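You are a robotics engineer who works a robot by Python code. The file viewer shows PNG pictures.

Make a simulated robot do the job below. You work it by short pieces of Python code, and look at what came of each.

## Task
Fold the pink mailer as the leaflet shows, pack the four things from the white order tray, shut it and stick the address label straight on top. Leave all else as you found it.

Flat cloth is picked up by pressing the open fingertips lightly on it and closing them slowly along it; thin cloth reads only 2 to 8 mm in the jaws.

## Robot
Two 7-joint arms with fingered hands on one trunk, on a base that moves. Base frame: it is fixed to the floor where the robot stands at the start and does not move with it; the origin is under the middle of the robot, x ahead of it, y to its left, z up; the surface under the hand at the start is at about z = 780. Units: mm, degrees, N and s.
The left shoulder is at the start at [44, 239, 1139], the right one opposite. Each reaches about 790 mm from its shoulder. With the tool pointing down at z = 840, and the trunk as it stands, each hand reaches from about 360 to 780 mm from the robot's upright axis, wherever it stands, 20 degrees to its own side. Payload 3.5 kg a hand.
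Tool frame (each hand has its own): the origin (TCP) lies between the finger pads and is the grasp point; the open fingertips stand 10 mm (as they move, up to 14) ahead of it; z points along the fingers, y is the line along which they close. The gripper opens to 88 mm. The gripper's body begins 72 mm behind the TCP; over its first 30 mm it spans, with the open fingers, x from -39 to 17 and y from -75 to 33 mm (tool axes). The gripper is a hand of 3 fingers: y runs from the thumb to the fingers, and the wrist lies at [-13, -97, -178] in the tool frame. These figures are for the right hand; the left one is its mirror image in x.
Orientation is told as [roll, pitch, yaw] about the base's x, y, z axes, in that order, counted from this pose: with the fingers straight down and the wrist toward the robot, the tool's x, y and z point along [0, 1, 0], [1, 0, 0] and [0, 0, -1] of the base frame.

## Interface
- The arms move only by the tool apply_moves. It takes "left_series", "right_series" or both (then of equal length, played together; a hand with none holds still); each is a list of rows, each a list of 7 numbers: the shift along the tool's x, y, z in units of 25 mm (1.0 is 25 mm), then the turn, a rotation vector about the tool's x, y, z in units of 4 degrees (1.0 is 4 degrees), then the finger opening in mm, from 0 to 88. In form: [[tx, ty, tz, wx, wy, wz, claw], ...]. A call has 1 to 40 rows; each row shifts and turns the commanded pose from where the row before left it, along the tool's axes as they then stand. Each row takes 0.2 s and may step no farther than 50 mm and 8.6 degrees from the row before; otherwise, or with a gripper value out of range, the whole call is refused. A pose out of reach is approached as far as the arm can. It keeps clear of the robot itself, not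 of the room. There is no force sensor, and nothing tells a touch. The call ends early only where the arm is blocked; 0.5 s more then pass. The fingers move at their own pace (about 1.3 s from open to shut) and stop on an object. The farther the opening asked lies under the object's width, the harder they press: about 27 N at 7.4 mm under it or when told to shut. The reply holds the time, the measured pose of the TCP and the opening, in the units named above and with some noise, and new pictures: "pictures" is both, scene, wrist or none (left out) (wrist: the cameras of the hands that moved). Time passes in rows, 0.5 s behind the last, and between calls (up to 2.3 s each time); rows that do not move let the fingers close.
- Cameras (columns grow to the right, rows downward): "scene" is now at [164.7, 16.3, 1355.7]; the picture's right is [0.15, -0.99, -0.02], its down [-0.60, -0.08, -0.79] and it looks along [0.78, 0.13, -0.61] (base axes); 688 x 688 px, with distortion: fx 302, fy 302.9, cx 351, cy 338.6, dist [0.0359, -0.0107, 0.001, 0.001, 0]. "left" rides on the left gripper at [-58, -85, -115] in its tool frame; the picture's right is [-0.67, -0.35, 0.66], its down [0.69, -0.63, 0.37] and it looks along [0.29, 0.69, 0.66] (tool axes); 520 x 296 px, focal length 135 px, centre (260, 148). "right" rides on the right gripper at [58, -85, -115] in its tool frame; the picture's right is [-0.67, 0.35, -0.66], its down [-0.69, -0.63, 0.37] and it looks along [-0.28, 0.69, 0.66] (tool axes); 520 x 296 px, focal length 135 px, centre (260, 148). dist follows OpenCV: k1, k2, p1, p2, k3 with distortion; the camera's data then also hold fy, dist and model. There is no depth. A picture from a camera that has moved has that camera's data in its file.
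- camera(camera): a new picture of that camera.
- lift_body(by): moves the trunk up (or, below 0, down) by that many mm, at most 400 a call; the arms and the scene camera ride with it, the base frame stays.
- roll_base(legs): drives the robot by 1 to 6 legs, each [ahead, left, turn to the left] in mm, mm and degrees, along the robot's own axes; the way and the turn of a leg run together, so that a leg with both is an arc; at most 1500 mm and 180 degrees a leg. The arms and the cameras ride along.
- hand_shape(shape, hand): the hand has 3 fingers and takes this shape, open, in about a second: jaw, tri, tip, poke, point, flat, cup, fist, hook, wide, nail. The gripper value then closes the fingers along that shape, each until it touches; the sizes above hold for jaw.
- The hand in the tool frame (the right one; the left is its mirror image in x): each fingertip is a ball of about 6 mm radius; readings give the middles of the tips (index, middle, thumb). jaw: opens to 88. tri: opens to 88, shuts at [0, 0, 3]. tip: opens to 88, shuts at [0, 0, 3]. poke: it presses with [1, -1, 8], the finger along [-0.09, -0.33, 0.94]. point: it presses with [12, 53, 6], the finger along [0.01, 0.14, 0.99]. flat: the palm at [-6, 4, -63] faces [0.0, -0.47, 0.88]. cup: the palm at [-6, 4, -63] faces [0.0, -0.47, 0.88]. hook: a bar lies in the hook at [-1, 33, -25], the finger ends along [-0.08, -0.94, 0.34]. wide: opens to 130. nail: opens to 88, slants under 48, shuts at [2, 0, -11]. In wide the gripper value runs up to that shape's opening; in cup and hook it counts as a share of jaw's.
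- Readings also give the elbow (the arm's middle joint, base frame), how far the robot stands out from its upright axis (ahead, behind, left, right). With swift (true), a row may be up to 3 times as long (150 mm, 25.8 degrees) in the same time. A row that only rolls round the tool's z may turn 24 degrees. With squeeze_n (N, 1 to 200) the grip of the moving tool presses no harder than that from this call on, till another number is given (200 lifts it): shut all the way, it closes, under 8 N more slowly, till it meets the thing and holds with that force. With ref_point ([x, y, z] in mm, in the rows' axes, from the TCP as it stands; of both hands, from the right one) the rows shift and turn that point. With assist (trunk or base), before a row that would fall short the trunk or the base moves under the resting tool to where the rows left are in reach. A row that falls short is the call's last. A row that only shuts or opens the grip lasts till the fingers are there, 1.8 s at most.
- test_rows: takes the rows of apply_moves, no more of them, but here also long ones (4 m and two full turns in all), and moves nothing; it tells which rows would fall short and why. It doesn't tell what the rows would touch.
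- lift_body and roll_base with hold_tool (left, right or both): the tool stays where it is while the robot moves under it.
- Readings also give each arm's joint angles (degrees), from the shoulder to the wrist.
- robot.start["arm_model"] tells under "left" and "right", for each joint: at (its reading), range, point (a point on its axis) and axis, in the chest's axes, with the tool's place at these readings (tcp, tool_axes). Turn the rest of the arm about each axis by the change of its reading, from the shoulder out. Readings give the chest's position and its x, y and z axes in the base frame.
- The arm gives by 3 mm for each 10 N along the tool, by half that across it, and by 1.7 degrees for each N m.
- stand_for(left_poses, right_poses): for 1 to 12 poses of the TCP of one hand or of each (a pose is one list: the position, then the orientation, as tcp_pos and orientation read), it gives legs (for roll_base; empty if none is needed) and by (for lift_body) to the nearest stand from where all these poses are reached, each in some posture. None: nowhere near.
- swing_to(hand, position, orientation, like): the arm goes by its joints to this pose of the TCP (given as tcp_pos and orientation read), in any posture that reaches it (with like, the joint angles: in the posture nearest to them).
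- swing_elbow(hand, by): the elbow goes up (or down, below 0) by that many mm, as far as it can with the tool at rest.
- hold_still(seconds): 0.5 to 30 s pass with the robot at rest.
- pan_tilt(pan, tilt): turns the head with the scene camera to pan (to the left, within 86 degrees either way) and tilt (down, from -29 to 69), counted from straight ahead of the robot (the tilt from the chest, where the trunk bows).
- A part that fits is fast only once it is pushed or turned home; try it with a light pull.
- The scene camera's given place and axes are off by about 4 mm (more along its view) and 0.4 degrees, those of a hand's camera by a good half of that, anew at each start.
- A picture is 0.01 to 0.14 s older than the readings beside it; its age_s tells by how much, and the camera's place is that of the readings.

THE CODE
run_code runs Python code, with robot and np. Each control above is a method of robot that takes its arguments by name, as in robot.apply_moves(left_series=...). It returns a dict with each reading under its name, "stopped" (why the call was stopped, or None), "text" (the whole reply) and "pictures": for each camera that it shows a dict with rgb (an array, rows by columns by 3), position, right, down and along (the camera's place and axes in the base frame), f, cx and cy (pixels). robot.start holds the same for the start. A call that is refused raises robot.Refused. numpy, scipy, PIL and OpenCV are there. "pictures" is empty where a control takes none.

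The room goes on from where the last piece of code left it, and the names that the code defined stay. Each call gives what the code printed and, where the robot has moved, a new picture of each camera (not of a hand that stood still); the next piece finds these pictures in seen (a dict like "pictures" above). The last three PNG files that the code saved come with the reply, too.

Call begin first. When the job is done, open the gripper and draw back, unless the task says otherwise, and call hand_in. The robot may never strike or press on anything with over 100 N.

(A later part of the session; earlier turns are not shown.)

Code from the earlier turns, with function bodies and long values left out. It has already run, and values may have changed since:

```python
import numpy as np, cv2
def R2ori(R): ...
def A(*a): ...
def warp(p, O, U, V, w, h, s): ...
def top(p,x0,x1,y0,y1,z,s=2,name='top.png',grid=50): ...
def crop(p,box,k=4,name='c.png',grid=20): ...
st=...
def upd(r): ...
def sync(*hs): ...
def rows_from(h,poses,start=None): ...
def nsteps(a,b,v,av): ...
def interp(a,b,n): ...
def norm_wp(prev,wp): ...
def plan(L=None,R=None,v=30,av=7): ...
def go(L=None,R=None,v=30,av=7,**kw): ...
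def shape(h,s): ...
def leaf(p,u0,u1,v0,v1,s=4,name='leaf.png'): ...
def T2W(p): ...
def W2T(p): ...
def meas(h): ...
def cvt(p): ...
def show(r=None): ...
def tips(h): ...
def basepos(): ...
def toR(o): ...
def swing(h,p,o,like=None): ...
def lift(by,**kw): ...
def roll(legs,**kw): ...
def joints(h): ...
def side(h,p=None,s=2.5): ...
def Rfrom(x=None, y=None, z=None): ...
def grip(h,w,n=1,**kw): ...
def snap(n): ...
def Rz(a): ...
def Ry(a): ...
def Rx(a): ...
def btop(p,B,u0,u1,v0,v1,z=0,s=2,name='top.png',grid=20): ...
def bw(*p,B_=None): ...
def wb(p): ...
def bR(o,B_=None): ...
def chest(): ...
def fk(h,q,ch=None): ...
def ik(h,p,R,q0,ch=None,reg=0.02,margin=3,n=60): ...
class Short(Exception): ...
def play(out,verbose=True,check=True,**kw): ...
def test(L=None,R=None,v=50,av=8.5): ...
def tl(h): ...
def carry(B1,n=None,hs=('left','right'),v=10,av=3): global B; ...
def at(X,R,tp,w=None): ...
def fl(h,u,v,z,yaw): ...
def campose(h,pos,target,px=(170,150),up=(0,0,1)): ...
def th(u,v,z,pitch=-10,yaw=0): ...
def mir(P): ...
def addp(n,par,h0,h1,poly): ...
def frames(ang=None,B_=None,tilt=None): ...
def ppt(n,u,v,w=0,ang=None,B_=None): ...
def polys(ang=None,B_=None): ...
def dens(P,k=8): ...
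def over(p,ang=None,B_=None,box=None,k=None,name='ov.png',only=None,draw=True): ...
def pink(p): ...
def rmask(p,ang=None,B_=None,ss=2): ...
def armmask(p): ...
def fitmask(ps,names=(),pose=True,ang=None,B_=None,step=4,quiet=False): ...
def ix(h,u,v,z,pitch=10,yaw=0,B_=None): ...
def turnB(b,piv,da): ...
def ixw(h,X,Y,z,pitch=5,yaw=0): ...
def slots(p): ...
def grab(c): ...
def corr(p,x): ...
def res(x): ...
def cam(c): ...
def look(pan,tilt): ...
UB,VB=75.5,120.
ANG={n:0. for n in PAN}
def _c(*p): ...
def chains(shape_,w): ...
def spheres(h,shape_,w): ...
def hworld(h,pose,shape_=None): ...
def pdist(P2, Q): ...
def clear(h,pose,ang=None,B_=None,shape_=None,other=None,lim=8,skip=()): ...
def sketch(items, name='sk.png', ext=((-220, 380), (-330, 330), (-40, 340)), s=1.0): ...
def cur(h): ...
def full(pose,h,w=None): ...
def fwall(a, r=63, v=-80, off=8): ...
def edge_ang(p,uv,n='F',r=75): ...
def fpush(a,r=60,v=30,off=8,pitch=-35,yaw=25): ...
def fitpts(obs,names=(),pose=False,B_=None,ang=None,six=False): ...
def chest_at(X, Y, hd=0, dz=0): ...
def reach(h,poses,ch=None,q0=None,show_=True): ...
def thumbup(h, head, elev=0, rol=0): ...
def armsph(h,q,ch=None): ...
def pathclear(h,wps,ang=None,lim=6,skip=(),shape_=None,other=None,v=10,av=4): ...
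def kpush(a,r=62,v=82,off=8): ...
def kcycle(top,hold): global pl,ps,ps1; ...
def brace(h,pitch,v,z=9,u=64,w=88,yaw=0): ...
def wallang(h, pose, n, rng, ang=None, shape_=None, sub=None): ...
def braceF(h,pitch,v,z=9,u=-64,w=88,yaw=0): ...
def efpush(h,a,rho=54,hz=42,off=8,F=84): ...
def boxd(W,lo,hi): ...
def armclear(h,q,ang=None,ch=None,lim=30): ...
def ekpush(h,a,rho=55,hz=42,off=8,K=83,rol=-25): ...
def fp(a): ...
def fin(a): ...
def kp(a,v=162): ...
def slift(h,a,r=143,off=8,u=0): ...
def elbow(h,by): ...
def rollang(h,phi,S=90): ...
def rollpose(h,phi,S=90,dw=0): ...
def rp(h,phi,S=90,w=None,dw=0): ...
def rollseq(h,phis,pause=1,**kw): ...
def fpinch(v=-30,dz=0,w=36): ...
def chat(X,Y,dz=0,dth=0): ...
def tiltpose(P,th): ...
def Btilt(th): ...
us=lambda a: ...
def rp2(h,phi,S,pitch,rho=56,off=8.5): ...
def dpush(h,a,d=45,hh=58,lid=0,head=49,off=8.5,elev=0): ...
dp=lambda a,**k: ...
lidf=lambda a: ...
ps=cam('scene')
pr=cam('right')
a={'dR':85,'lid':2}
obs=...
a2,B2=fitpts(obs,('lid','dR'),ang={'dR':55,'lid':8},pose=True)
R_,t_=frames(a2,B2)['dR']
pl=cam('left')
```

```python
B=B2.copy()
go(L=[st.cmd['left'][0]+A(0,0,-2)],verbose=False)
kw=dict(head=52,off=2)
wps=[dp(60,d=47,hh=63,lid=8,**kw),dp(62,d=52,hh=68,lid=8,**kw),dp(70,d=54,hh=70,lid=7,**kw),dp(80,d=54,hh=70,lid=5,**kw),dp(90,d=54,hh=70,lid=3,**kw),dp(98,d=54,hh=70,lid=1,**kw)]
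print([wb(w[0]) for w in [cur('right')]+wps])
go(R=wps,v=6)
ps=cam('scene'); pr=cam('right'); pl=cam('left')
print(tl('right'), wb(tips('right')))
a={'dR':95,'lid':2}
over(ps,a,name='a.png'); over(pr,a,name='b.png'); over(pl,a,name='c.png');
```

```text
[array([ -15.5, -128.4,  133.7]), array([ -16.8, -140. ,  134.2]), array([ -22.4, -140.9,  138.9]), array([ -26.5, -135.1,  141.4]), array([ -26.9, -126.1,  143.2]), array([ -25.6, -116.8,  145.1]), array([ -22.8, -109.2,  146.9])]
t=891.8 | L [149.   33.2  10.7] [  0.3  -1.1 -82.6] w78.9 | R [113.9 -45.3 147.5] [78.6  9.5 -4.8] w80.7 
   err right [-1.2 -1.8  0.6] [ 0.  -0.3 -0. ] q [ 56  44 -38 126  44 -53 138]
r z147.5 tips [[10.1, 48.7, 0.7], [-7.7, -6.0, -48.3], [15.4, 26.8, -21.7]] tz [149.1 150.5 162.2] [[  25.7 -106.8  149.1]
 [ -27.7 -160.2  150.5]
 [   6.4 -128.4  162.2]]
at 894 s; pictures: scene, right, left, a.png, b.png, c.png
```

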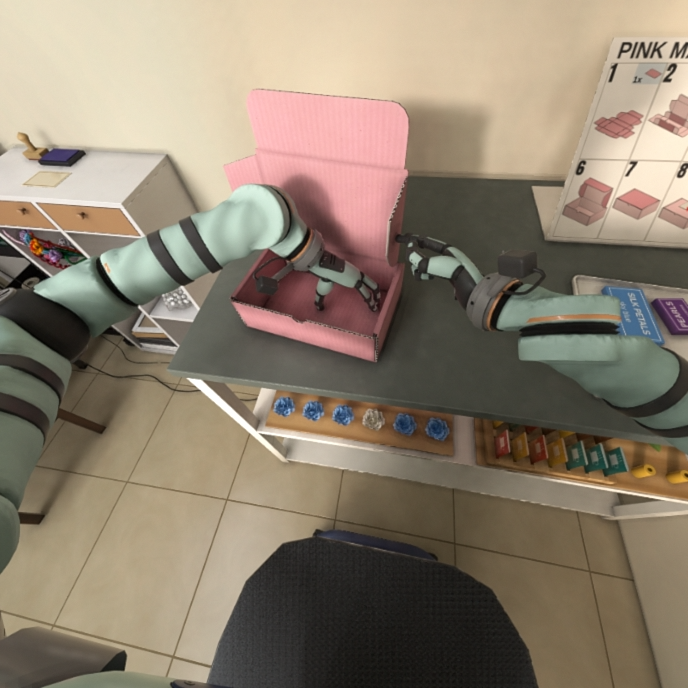

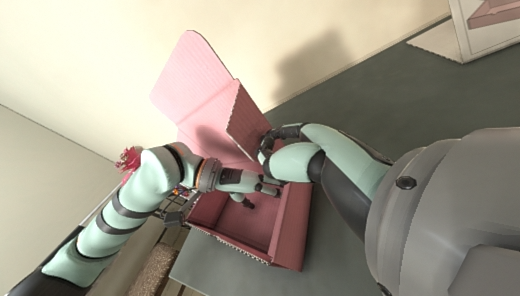

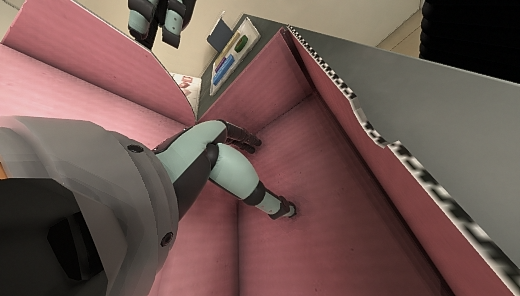

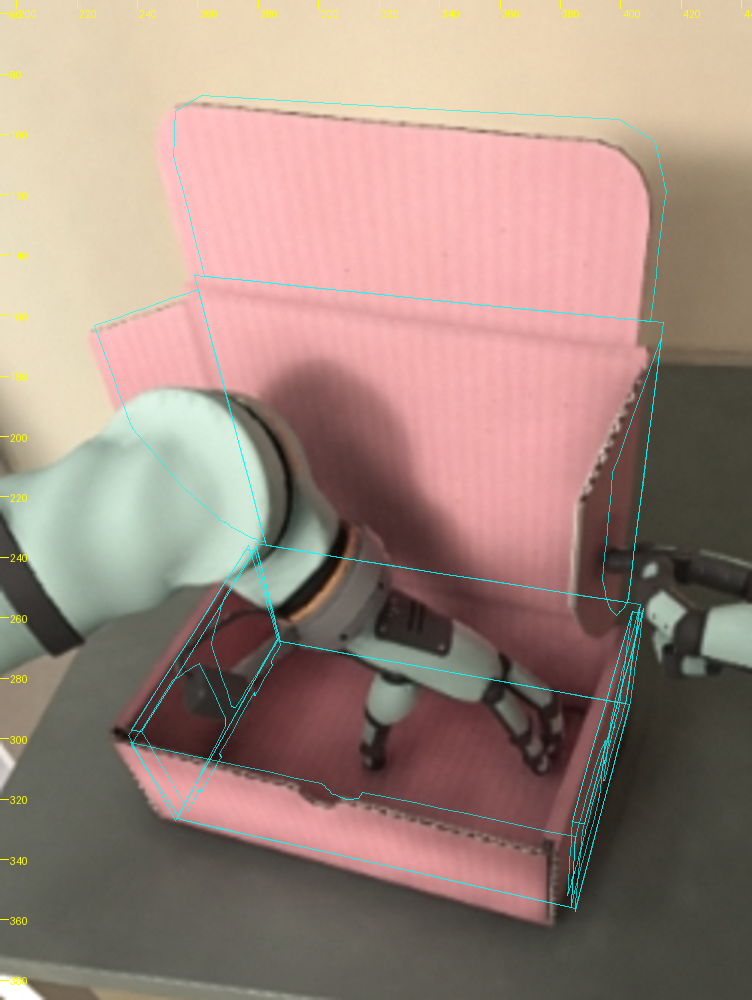

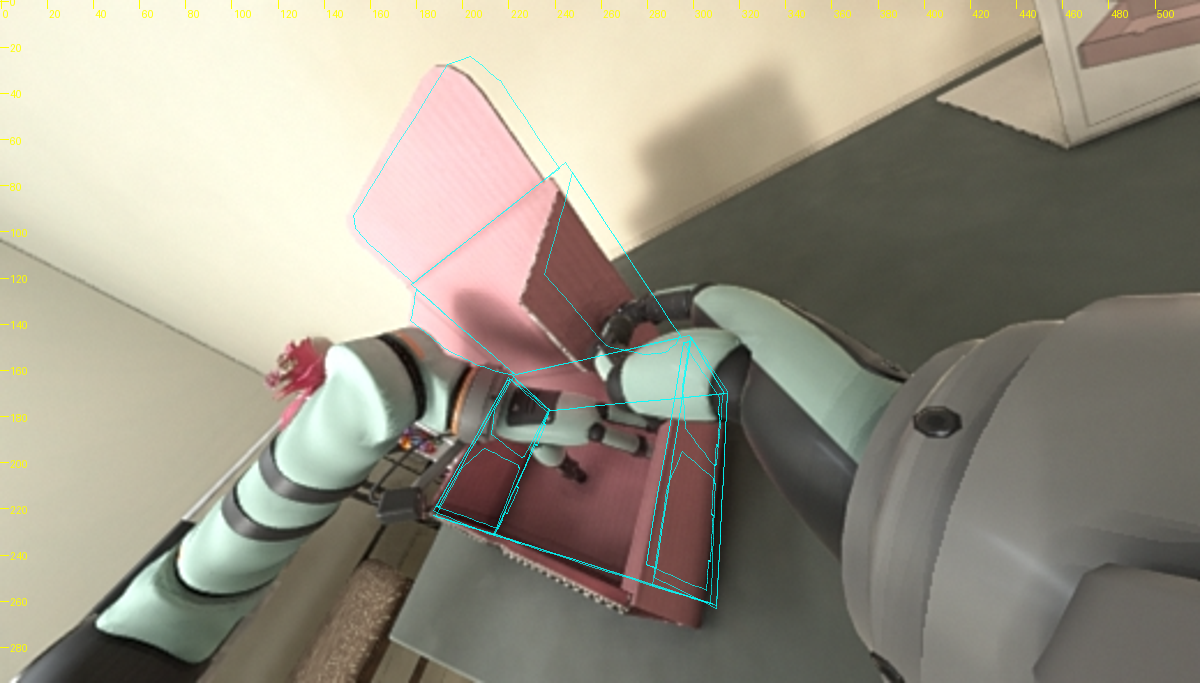

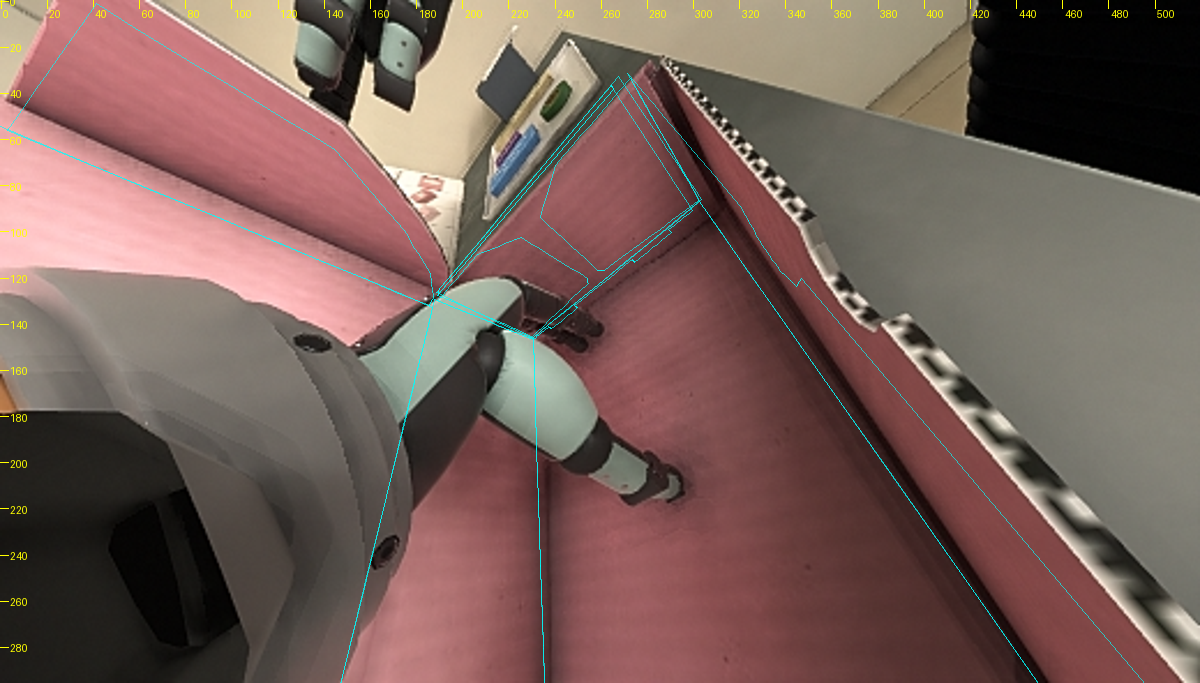

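```python
obs=[(ps,(257,151),'lid',(298,110.5)),(ps,(408.5,170.5),'lid',(298,-110.5)),(ps,(224,165),'dL',(269,176)),(ps,(386,221),'dR',(269,-176)),(ps,(247.5,325.5),'base',(-UB,VB)),(ps,(376,361),'base',(-UB,-VB)),(pr,(225,131),'dR',(269,-176)),(pl,(150,53),'dR',(215,-176)),(pr,(302,271),'base',(-UB,-VB-2))]
a2,B2=fitpts(obs,('lid','dR'),ang={'dR':100,'lid':4},pose=True)
B=B2.copy()
R_,t_=frames(a2,B2)['dR']; ft=(tips('right')-t_)@R_; print(ft[0], tl('left'))
def dturn(h,da,ang,n=3):
    # swing the commanded TCP about the flap crease by da, keeping the hand's orientation
    nm='dL' if h=='left' else 'dR'; tip=tips(h)[0]; R_,t_=frames(ang)[nm]; loc=(tip-t_)@R_
    p,R,w=cur(h)
    return [(p+ppt(nm,*loc,{**ang,nm:ang[nm]+x})-tip,R,w) for x in np.linspace(0,da,n+1)[1:]]
print(a2['dR'])
```

```text
fit B [143.8  70.4 -10.1] {'lid': 3.9, 'dR': 96.9} res [-1.8 -2.3  0.7 -0.5 -0.1 -1.3  1.4  0.1 -0.5  0.1 -0.1  1.3  0.5  1.   0.3  2.1  0.4  2. ]
[ 222.7 -151.    -6.3] l z10.7 tips [[-4.8, 50.0, 2.1], [9.6, 51.4, 2.6], [-0.1, -49.9, 0.9]] tz [9.5 9.1 8.8]
96.90608138421025
at 894 s; pictures: none, as the robot has not moved
```

```python
wps=dturn('right',25,a2,4)
print(clear('right',wps[-1],{**a2,'dR':121},other=(cur('left'),None)))
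go(R=wps,v=6)
ps=cam('scene'); pr=cam('right'); pl=cam('left')
a={**a2,'dR':120}
over(ps,a,name='a.png'); over(pr,a,name='b.png'); over(pl,a,name='c.png');
```

```text
{'dR': ('i3', -7)}
t=897.3 | L [150.5  32.4  11.7] [  0.6  -1.1 -82. ] w76.0 | R [121.5 -28.3 147.5] [78.7  9.6 -5. ] w80.7 
   err right [ 0.2 -1.4  0.6] [ 0.1 -0.2 -0.2] q [ 57  40 -39 123  43 -55 138]
at 899 s; pictures: scene, right, a.png, b.png, c.png
```

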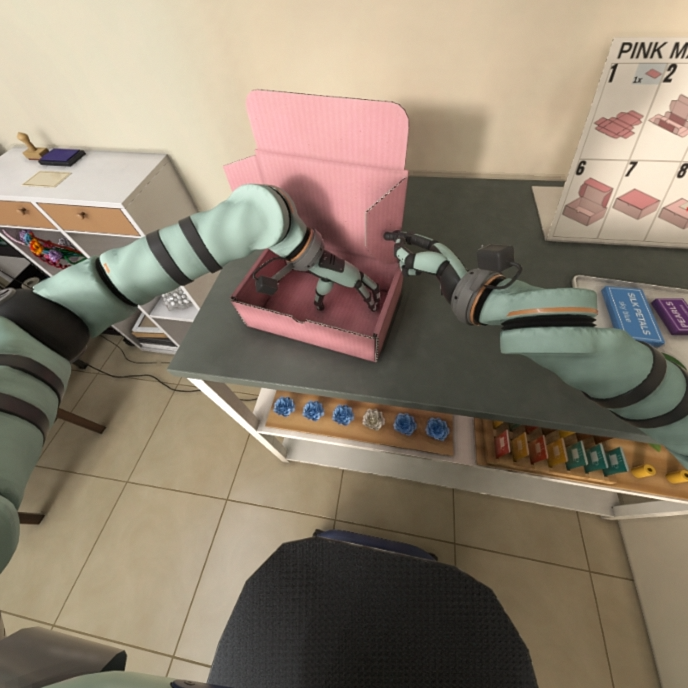

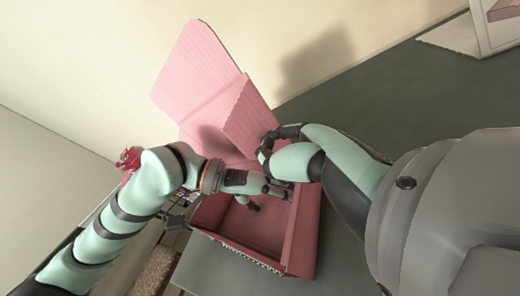

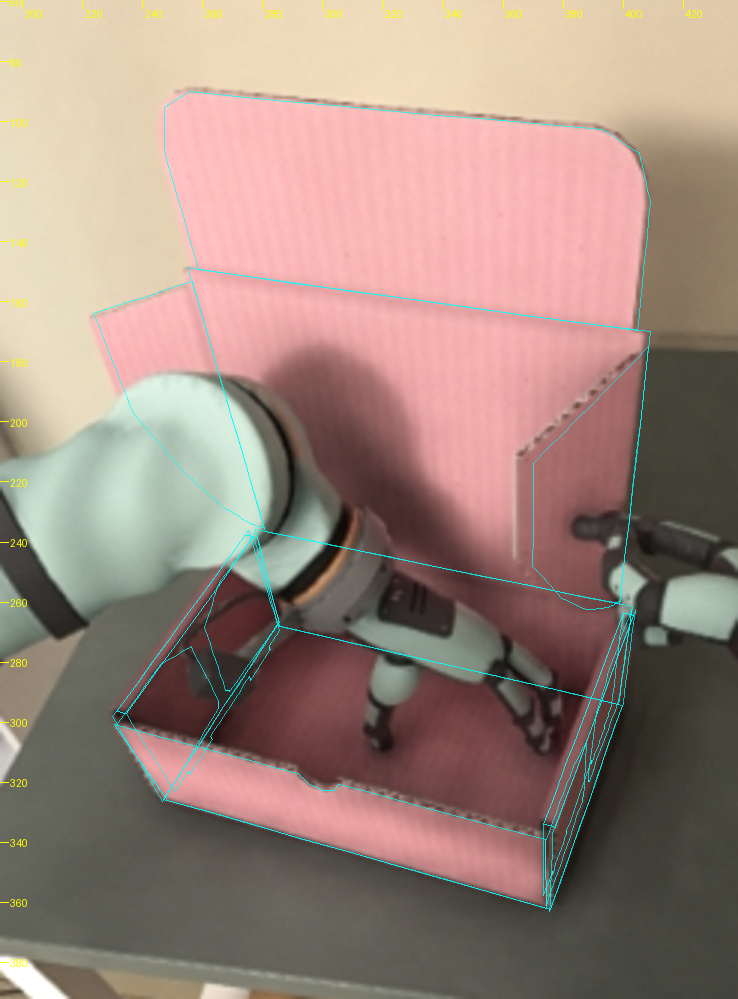

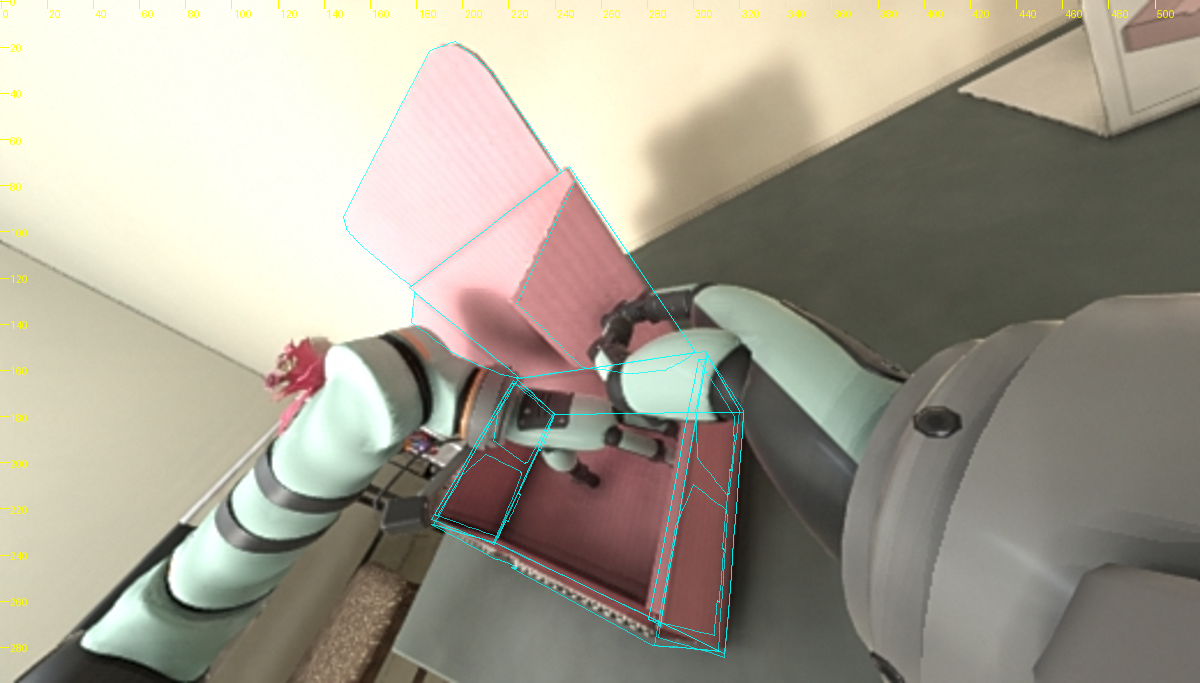

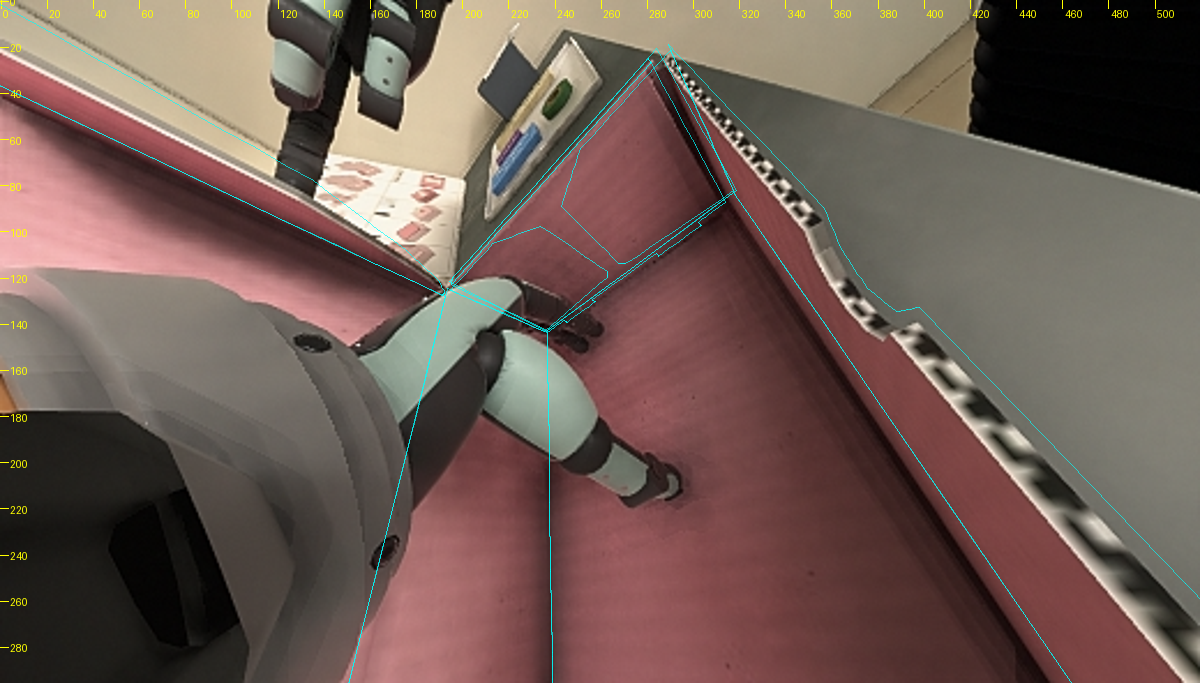

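```python
a3={**a2,'dR':126}
wps=dturn('right',-45,a3,5)
wps.append((wps[-1][0]+bw(0,-40,0)-bw(0,0,0),wps[-1][1],0))
go(R=wps,v=12)
upd(robot.hold_still(seconds=1))
ps=cam('scene'); pr=cam('right'); pl=cam('left')
a={**a2,'dR':93}
over(ps,a,name='a.png'); over(pr,a,name='b.png'); over(pl,a,name='c.png');
```

```text
t=903.7 | L [150.5  32.6  11.7] [  0.5  -1.1 -82.1] w76.0 | R [107.4 -94.9 147.5] [78.7  9.5 -4.7] w80.7 
   err right [-0.2 -2.   0.6] [ 0.1 -0.3  0.1] q [ 51  54 -34 129  48 -46 135]
at 907 s; pictures: scene, right, a.png, b.png, c.png
```

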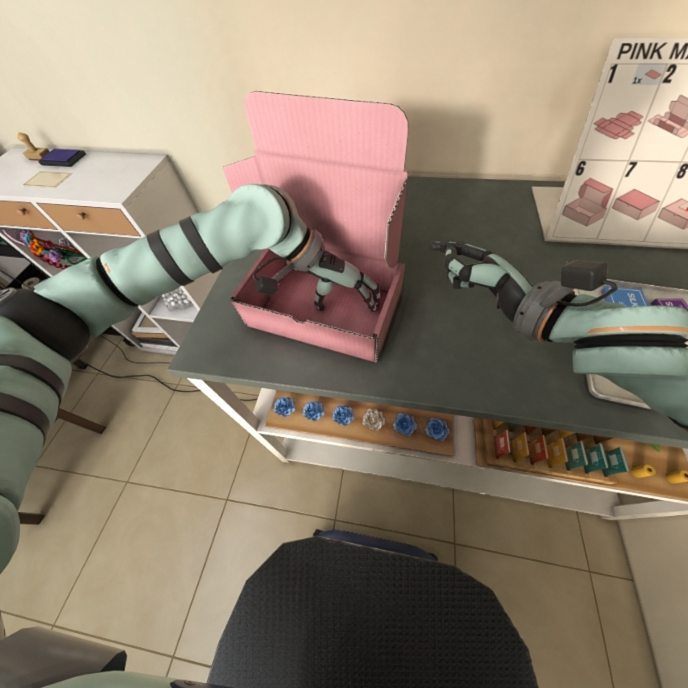

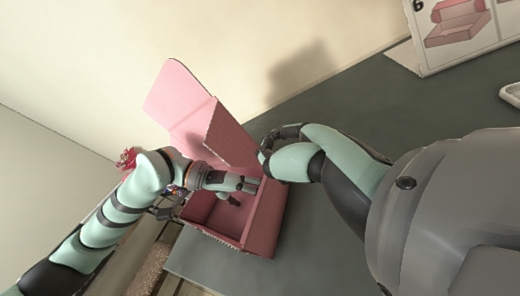

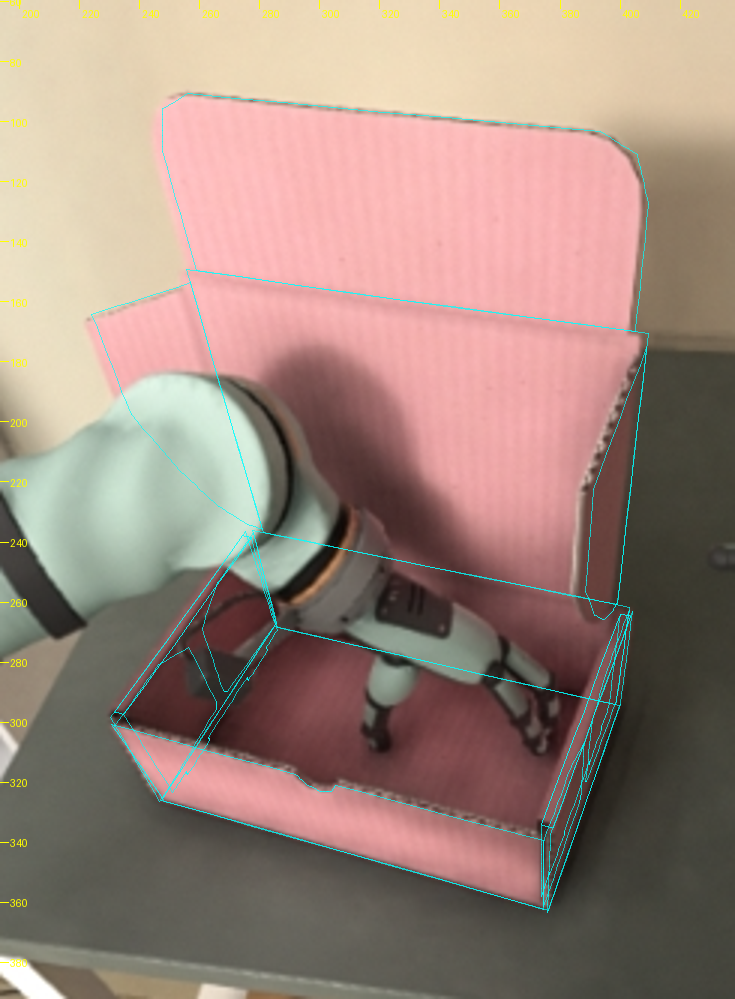

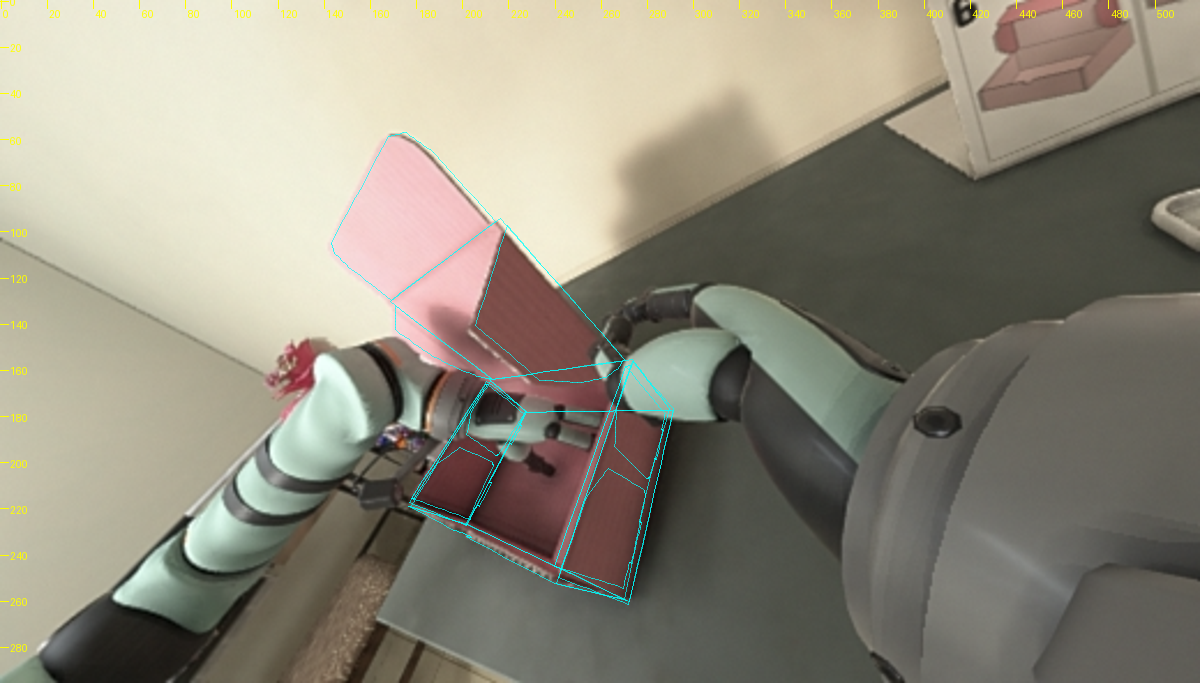

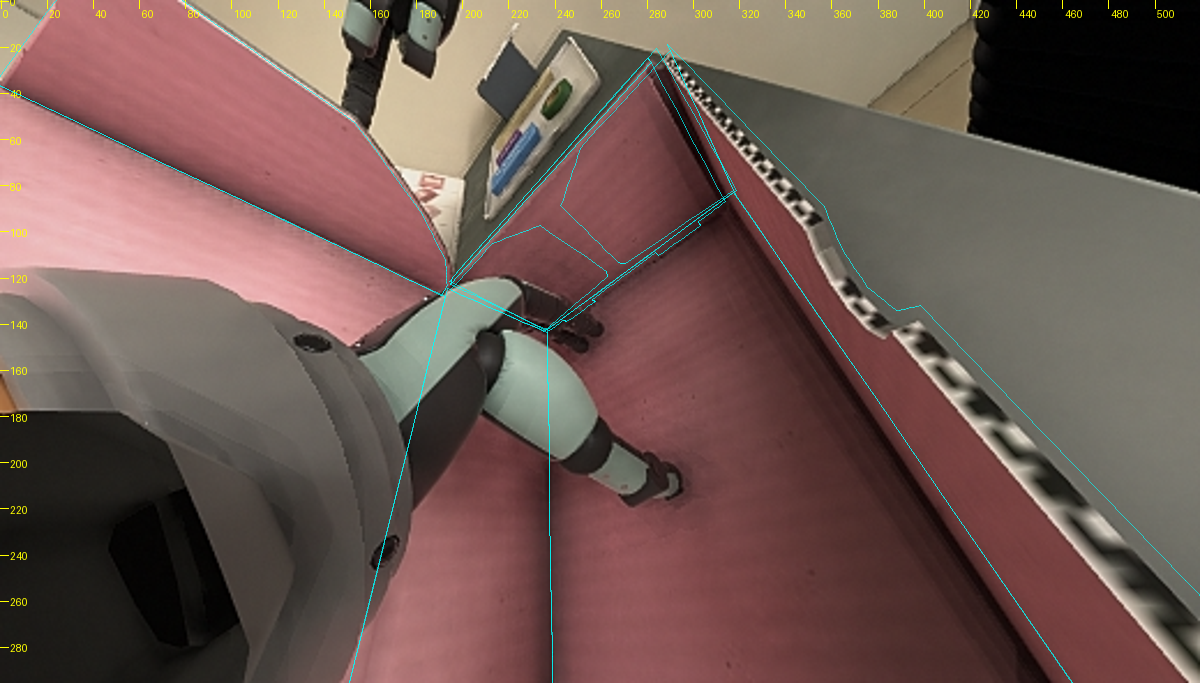

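```python
obs=[(ps,(255.5,151),'lid',(298,110.5)),(ps,(408,171.5),'lid',(298,-110.5)),(ps,(222,165.5),'dL',(269,176)),(ps,(387,222),'dR',(269,-176)),(ps,(247.5,325.5),'base',(-UB,VB)),(ps,(375.5,362),'base',(-UB,-VB)),(pr,(203,142),'dR',(269,-176)),(pr,(215,96),'lid',(298,-110.5)),(pr,(273,260),'base',(-UB,-VB-2)),(pr,(291,179),'base',(UB,-VB-2))]
a2,B2=fitpts(obs,('lid','dR'),ang={'dR':96,'lid':4},pose=True)
B=B2.copy(); ANG.update(lid=a2['lid'],dR=a2['dR'])
def tpose(a,lead=0,lid=None,s=32,v=-35,beta=40,w=0,back=0):
    ang={'tuck':a,'lid':ANG['lid'] if lid is None else lid}
    R_,t_=frames({**ang,'tuck':a+lead})['tuck']; b=np.radians(beta)
    R=R_@Rfrom(y=[0,0,-1],z=[-np.cos(b),np.sin(b),0])
    P=at(ppt('tuck',298+s,v,-1,ang),R,A(0,0,3),w)
    return (P[0]-back*R[:,2],R,w)
print(clear('right',tpose(0,w=30),other=(cur('left'),None),lim=15))
seq=[(0,0,4),(20,10,2),(45,12,0),(75,12,-3),(100,12,-3)]
for a,ld,li in seq:
    P=tpose(a,ld,li); print(a,wb(P[0]),R2ori(P[1]),clear('right',P,{'tuck':a,'lid':li},shape_='jaw',other=(cur('left'),None),lim=15), clear('left',cur('left'),{'tuck':a,'lid':li},skip=('base',),lim=20))
o=reach('right',[tpose(0,back=70)]+[tpose(*x) for x in seq]); print([armclear('right',q) for q,e in o])
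sketch([({'tuck':a,'lid':li},{'left':(cur('left'),'jaw'),'right':(tpose(a,ld,li),'jaw')}) for a,ld,li in (seq[0],seq[2],seq[4])],'sk.png',s=.6,ext=((-220,260),(-330,330),(-40,440)))
```

```text
fit B [143.6  71.3 -10. ] {'lid': 4.6, 'dR': 96.9} res [-1.5 -1.1  0.2 -0.2  0.8 -0.7 -0.4  0.9 -0.8  0.6  0.2  0.6  0.6  0.3  0.2 -1.  -0.   0.5  0.6 -1.6]
{'tuck': ('m2', -6)}
0 [ 81.8 -36.9 258.6] [ 40.   0. -10.] {'tuck': ('m3', -3)} {'table': ('m3', -5)}
20 [ 76.  -36.9 257. ] [ 40. -28. -10.] {'tuck': ('i2', -3)} {'table': ('m3', -5)}
45 [ 69.  -36.9 250.2] [ 40. -53. -10.] {'tuck': ('i2', -4)} {'table': ('m3', -5)}
75 [ 67.2 -36.9 236.5] [ 40. -80. -10.] {'tuck': ('i2', -4)} {'table': ('m3', -5)}
100 [ 64.6 -36.9 222. ] [-140.  -75.  170.] {'tuck': ('i2', -4), 'eFR': ('wrist', 7), 'SR': ('wrist', 4), 'bR': ('wrist', 4), 'IR': ('wrist', 11), 'dR': ('wrist', 2), 'hand': ('cam', 'palm', 28)} {'tuck': ('wrist', 16), 'table': ('m3', -5)}
   r [110  42 -52  91  90 -89 124] e0 elbow [   3. -375.  320.] wrist [ 127. -106.  406.]
   r [107  35 -56  88  81 -85 125] e0 elbow [  13. -341.  293.] wrist [138. -63. 353.]
   r [103  36 -62 103  48 -84 133] e0 elbow [  13. -355.  270.] wrist [ 96. -55. 310.]
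   r [ 98  35 -70 108  16 -85 137] e0 elbow [  12. -358.  239.] wrist [ 77. -52. 256.]
   r [ 95  34 -82 103 -19 -86 144] e0 elbow [  10. -355.  214.] wrist [ 84. -53. 190.]
   r [ 94  30 -91  88 -45 -92 154] e0 elbow [   9. -340.  197.] wrist [111. -58. 136.]
[{}, {}, {}, {}, {'dR': 16}, {'F': 22, 'eFR': 2, 'eKR': 23, 'SR': -1, 'bR': -1, 'IR': 6, 'dR': -4}]
at 907 s; pictures: sk.png
```

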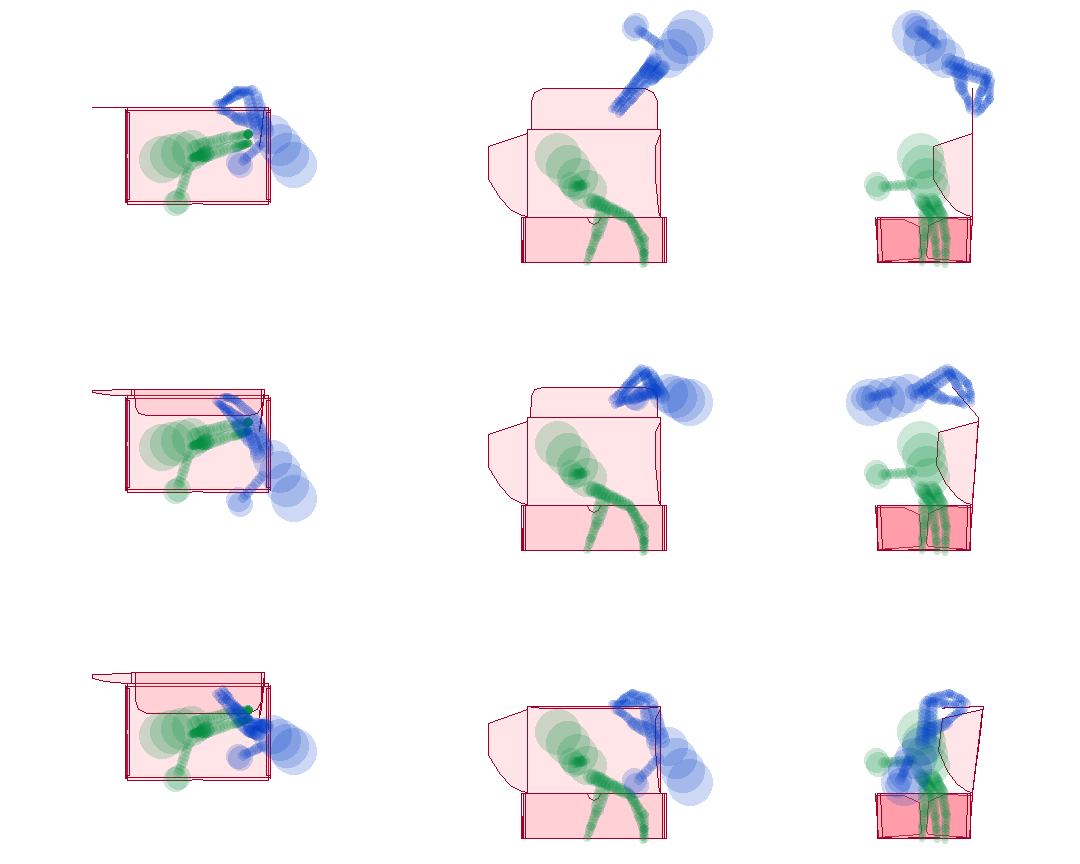

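```python
for beta,v in ((15,-45),(22,-45),(30,-45),(22,-30),(55,-50)):
    print('beta',beta,v)
    for a,ld,li in ((75,12,-3),(92,12,-4)):
        P=tpose(a,ld,li,beta=beta,v=v); print('  ',a,clear('right',P,{'tuck':a,'lid':li},shape_='jaw',other=(cur('left'),None),lim=20))
    o=reach('right',[tpose(0,back=70,beta=beta,v=v)]+[tpose(*x,beta=beta,v=v) for x in ((0,0,4),(45,12,0),(75,12,-3),(92,12,-4))],show_=False); print([(np.round(q).astype(int),round(e)) for q,e in (o[0],o[-1])], armclear('right',o[-1][0],{'tuck':92}))
```

```text
beta 15 -45
   75 {'tuck': ('i2', -4), 'hand': ('cam', 'cam', 24)}
   92 {'F': ('wrist', -2), 'tuck': ('i2', -4), 'eFR': ('wrist', 3), 'SR': ('wrist', 2), 'bR': ('wrist', 0), 'IR': ('wrist', 1), 'hand': ('cam', 'cam', 12)}
[(array([ 126,   29,  -62,   67,  105, -110,  115]), 0), (array([ 110,   19, -105,   89,   15, -137,  167]), 0)] {'F': -8, 'eFR': -3, 'SR': -4, 'bR': -5, 'IR': -5, 'dR': 25}
beta 22 -45
   75 {'tuck': ('i2', -4)}
   92 {'F': ('wrist', -1), 'tuck': ('i2', -4), 'eFR': ('wrist', 1), 'SR': ('wrist', -3), 'bR': ('wrist', -3), 'IR': ('wrist', -1), 'hand': ('cam', 'cam', 29)}
[(array([ 122,   34,  -59,   76,  102, -104,  118]), 0), (array([ 107,   24, -102,   92,    0, -125,  160]), 0)] {'F': -7, 'eFR': -5, 'SR': -9, 'bR': -9, 'IR': -6, 'dR': 17}
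beta 30 -45
   75 {'tuck': ('i2', -4)}
   92 {'F': ('wrist', 11), 'tuck': ('i2', -4), 'eFR': ('wrist', 10), 'SR': ('wrist', 6), 'bR': ('wrist', 5), 'IR': ('wrist', 10), 'dR': ('t1', 18)}
[(array([117,  39, -56,  84,  98, -98, 121]), 0), (array([ 101,   29,  -97,   95,  -17, -109,  154]), 0)] {'F': 5, 'eFR': 4, 'SR': 0, 'bR': 0, 'IR': 5, 'dR': 11}
beta 22 -30
   75 {'tuck': ('i2', -4), 'hand': ('cam', 'cam', 27)}
   92 {'F': ('wrist', -2), 'tuck': ('i2', -4), 'eFR': ('wrist', 1), 'SR': ('wrist', -1), 'bR': ('wrist', -3), 'IR': ('wrist', -2), 'hand': ('cam', 'cam', 14)}
[(array([ 123,   31,  -59,   72,  101, -104,  117]), 0), (array([ 108,   21, -103,   89,    2, -124,  161]), 0)] {'F': -8, 'eFR': -5, 'SR': -7, 'bR': -9, 'IR': -8, 'dR': 18}
beta 55 -50
   75 {'tuck': ('i2', -3), 'dR': ('t1', 7)}
   92 {'tuck': ('i2', -3), 'SR': ('cam', 17), 'bR': ('cam', 16), 'IR': ('cam', 18), 'dR': ('t1', -9)}
[(array([ 97,  49, -45, 104,  78, -75, 127]), 0), (array([ 75,  34, -63,  94, -76, -51, 155]), 0)] {'dR': 23}
at 907 s; pictures: none, as the robot has not moved
```

```python
TK=dict(beta=35,v=-42)
R1=(st.cmd['right'][0]+bw(0,-50,110)-bw(0,0,0),None,0)
go(R=[R1],verbose=False)
shape('right','jaw')
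Pb=tpose(0,back=75,w=40,**TK); Pt=tpose(0,w=40,**TK)
Pm=(Pb[0]+bw(-10,-70,0)-bw(0,0,0),Pb[1],40)
print(pathclear('right',[Pm,Pb,Pt],lim=15))
go(R=[Pm,Pb],v=25,av=6)
ps=cam('scene'); pr=cam('right')
over(pr,name='b.png');
```

```text
{}
t=916.1 | L [150.6  34.5  11.6] [  0.5  -1.2 -82.2] w85.7 | R [204.9 -28.  320. ] [35.  -0.6 -9.7] w39.5 
   err right [-1.9 -0.1 -0.2] [-0.  -0.   0.2] q [115  44 -56  89  96 -92 122]
at 916 s; pictures: scene, right, left, b.png
```

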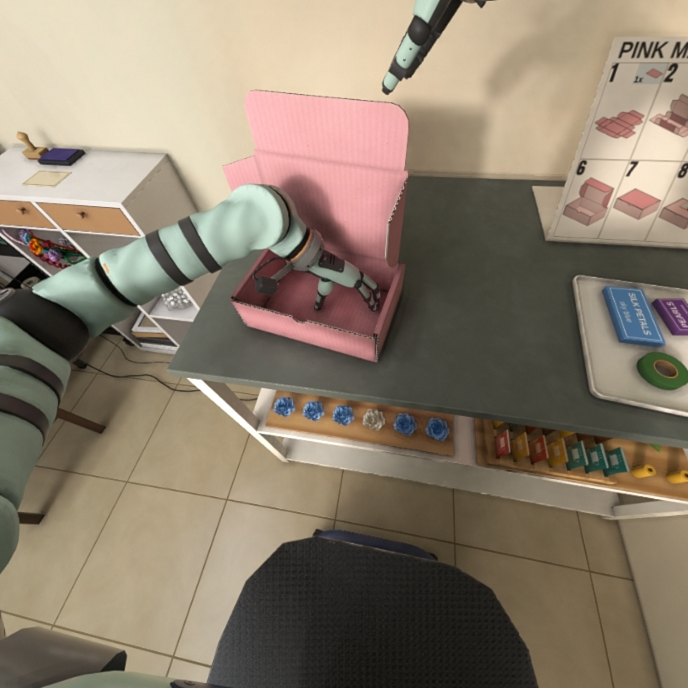

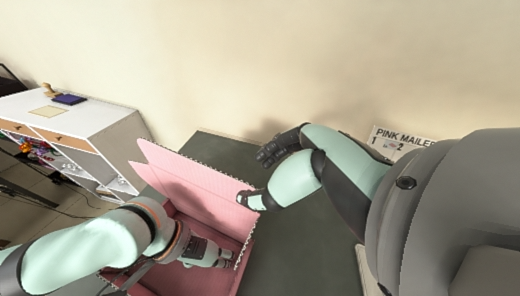

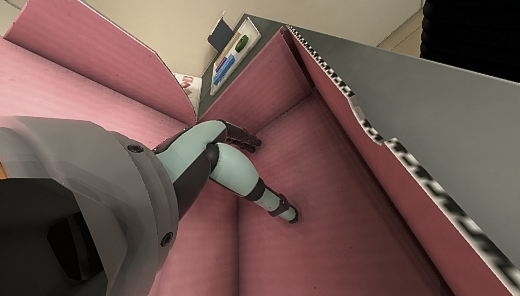

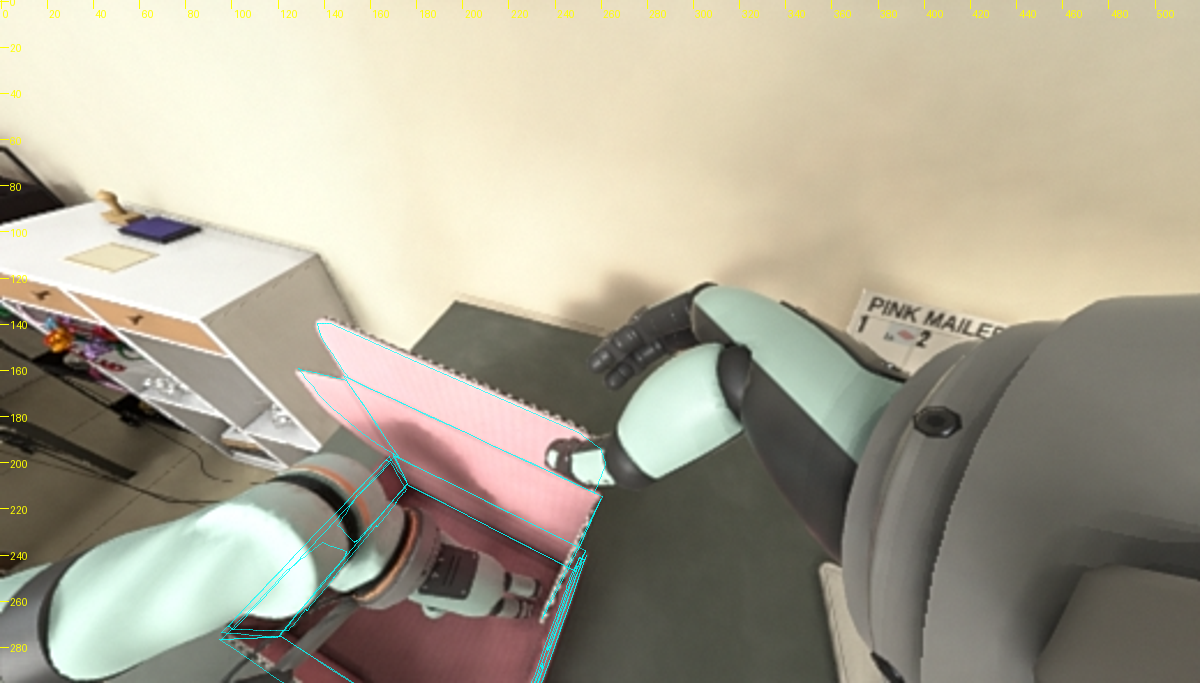

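```python
go(R=[Pt],v=15,verbose=False)
grip('right',0,squeeze_n=200)
print(tl('right'))
seq=[(0,5,4.5),(8,10,4),(18,12,3),(28,12,2),(38,12,1),(45,12,0)]
go(R=[tpose(*x,**TK) for x in seq],v=10,av=5)
ps=cam('scene'); pr=cam('right')
a={'tuck':45,'lid':0}
over(ps,a,name='a.png'); over(pr,a,name='b.png'); print(tl('right'))
```

```text
r z259.3 tips [[4.5, 3.1, 2.9], [-8.2, 3.0, 2.9], [0.0, -6.5, 2.1]] tz [259.5 252.3 257.5]
t=924.1 | L [150.4  34.4  11.5] [  0.5  -1.1 -82. ] w75.9 | R [202.2  16.1 252.4] [ 35.1 -52.9  -9.8] w0.3 
   err right [-1.7 -0.2  2.2] [0.1 0.1 0.3] q [103  37 -74 110  23 -92 140]
r z252.4 tips [[5.4, 4.1, 3.5], [-8.0, 2.3, 4.0], [1.7, -4.5, 0.5]] tz [255.8 249.5 249.2]
at 925 s; pictures: scene, right, left, a.png, b.png
```

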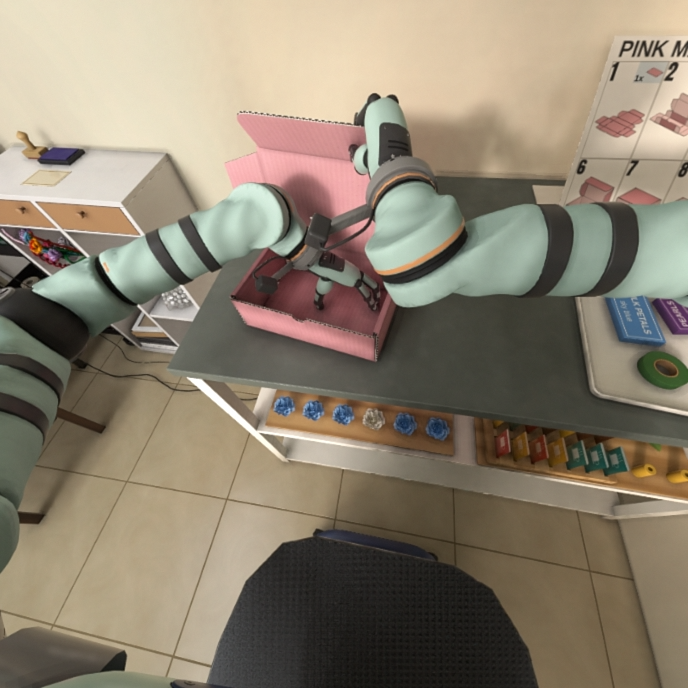

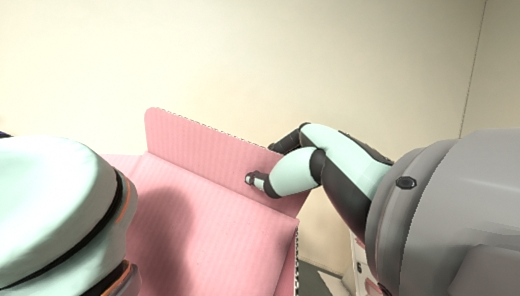

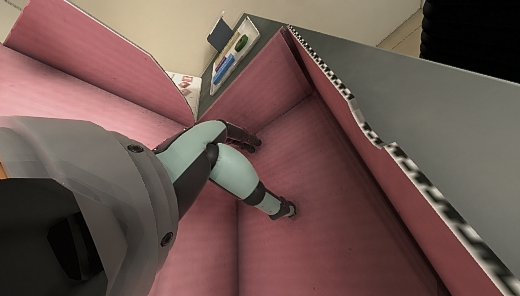

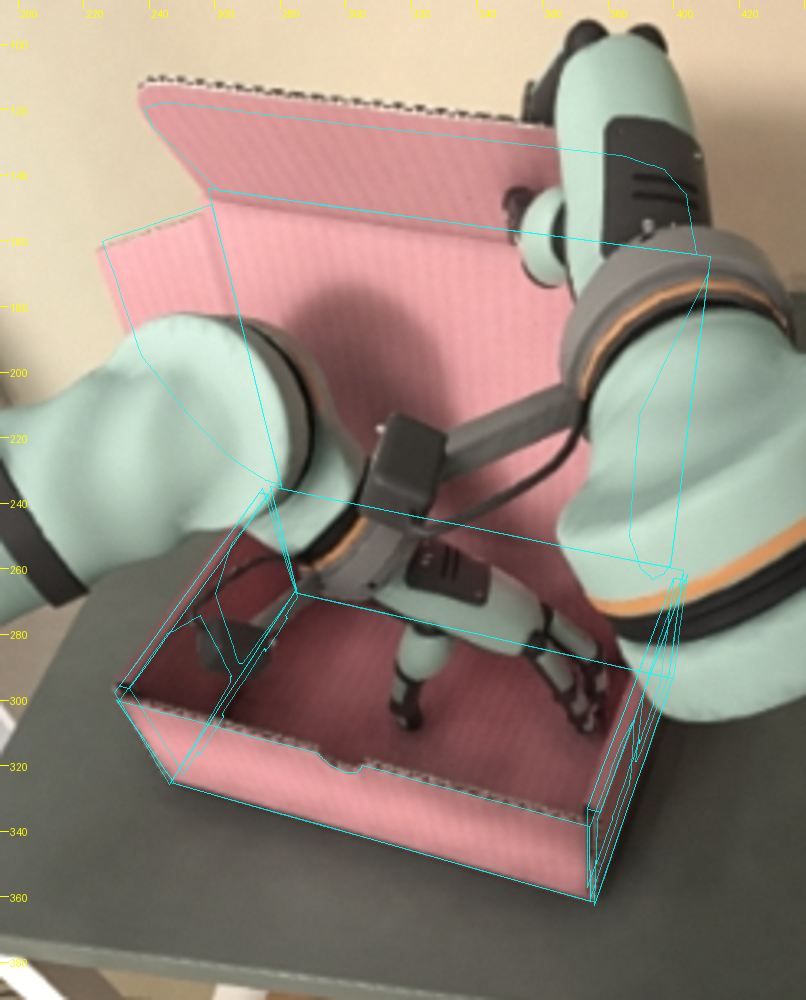

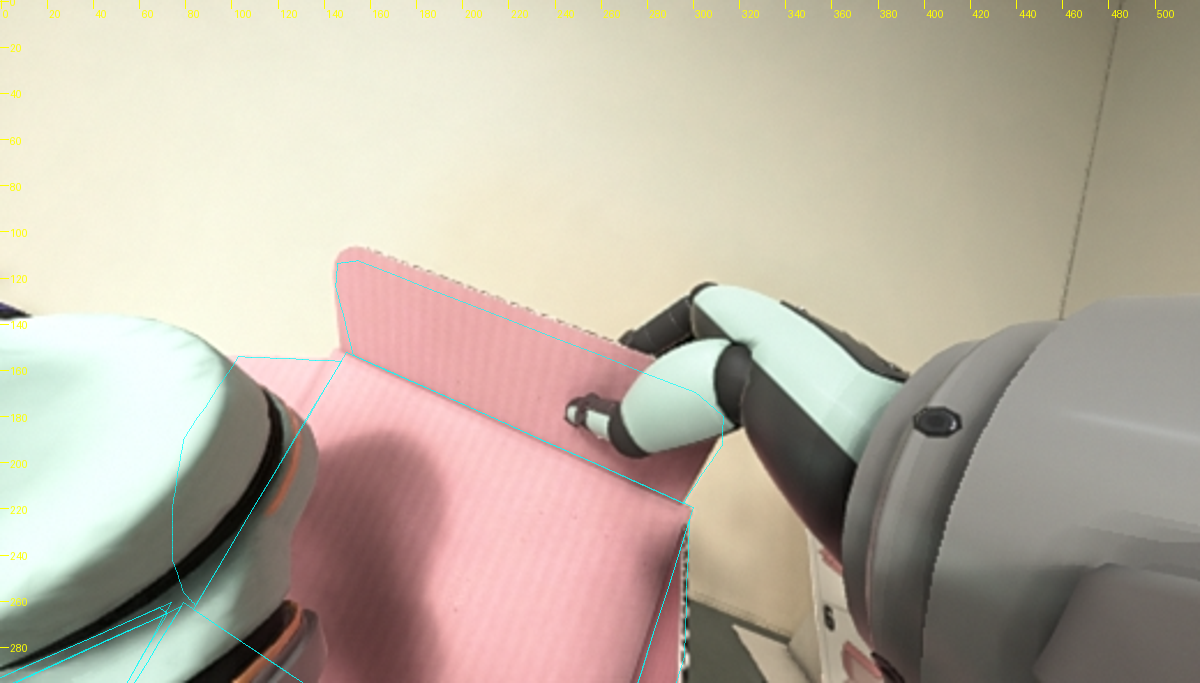

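```python
seq=[(42,22,0),(52,22,-2),(62,22,-4),(72,22,-6),(77,22,-7)]
for a,ld,li in seq[-2:]:
    P=tpose(a,ld,li,**TK); print(a,clear('right',P,{'tuck':a,'lid':li},other=(cur('left'),None),lim=25))
o=reach('right',[tpose(*x,**TK) for x in seq]); print([armclear('right',q,{'tuck':70}) for q,e in o])
go(R=[tpose(*x,**TK) for x in seq[:4]],v=10,av=5)
ps=cam('scene'); pr=cam('right')
a={'tuck':72,'lid':-6}
over(ps,a,name='a.png'); over(pr,a,name='b.png'); print(tl('right'))
```

```text
72 {'lid': ('m3', 23), 'tuck': ('i1', -8), 'dR': ('t1', 20)}
77 {'lid': ('m3', 23), 'tuck': ('i1', -8), 'dR': ('t1', 17)}
   r [102  36 -77 109  14 -92 141] e0 elbow [  11. -352.  258.] wrist [ 71. -49. 247.]
   r [101  35 -81 107   4 -93 143] e0 elbow [  11. -351.  250.] wrist [ 74. -50. 227.]
   r [100  35 -85 104  -6 -93 146] e0 elbow [  11. -348.  242.] wrist [ 80. -51. 206.]
   r [100  33 -88 100 -15 -95 149] e0 elbow [  11. -344.  235.] wrist [ 89. -52. 186.]
   r [ 99  33 -90  98 -20 -95 150] e0 elbow [  11. -342.  232.] wrist [ 94. -53. 175.]
[{}, {}, {'dR': 20}, {'dR': 11}, {'SR': 30, 'bR': 29, 'dR': 7}]
t=929.9 | L [150.6  34.8  11.5] [  0.5  -1.2 -82. ] w84.0 | R [209.2  14.7 238.9] [ 35.2 -83.6  -9.8] w0.3 
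   err right [-1.9 -0.4  0.7] [0.1 0.4 0.4] q [ 99  34 -88 102 -15 -95 148]
r z238.9 tips [[5.4, 4.1, 3.5], [-9.4, 1.4, 2.8], [0.4, -5.9, 1.7]] tz [243.  239.4 232.9]
at 930 s; pictures: scene, right, left, a.png, b.png
```

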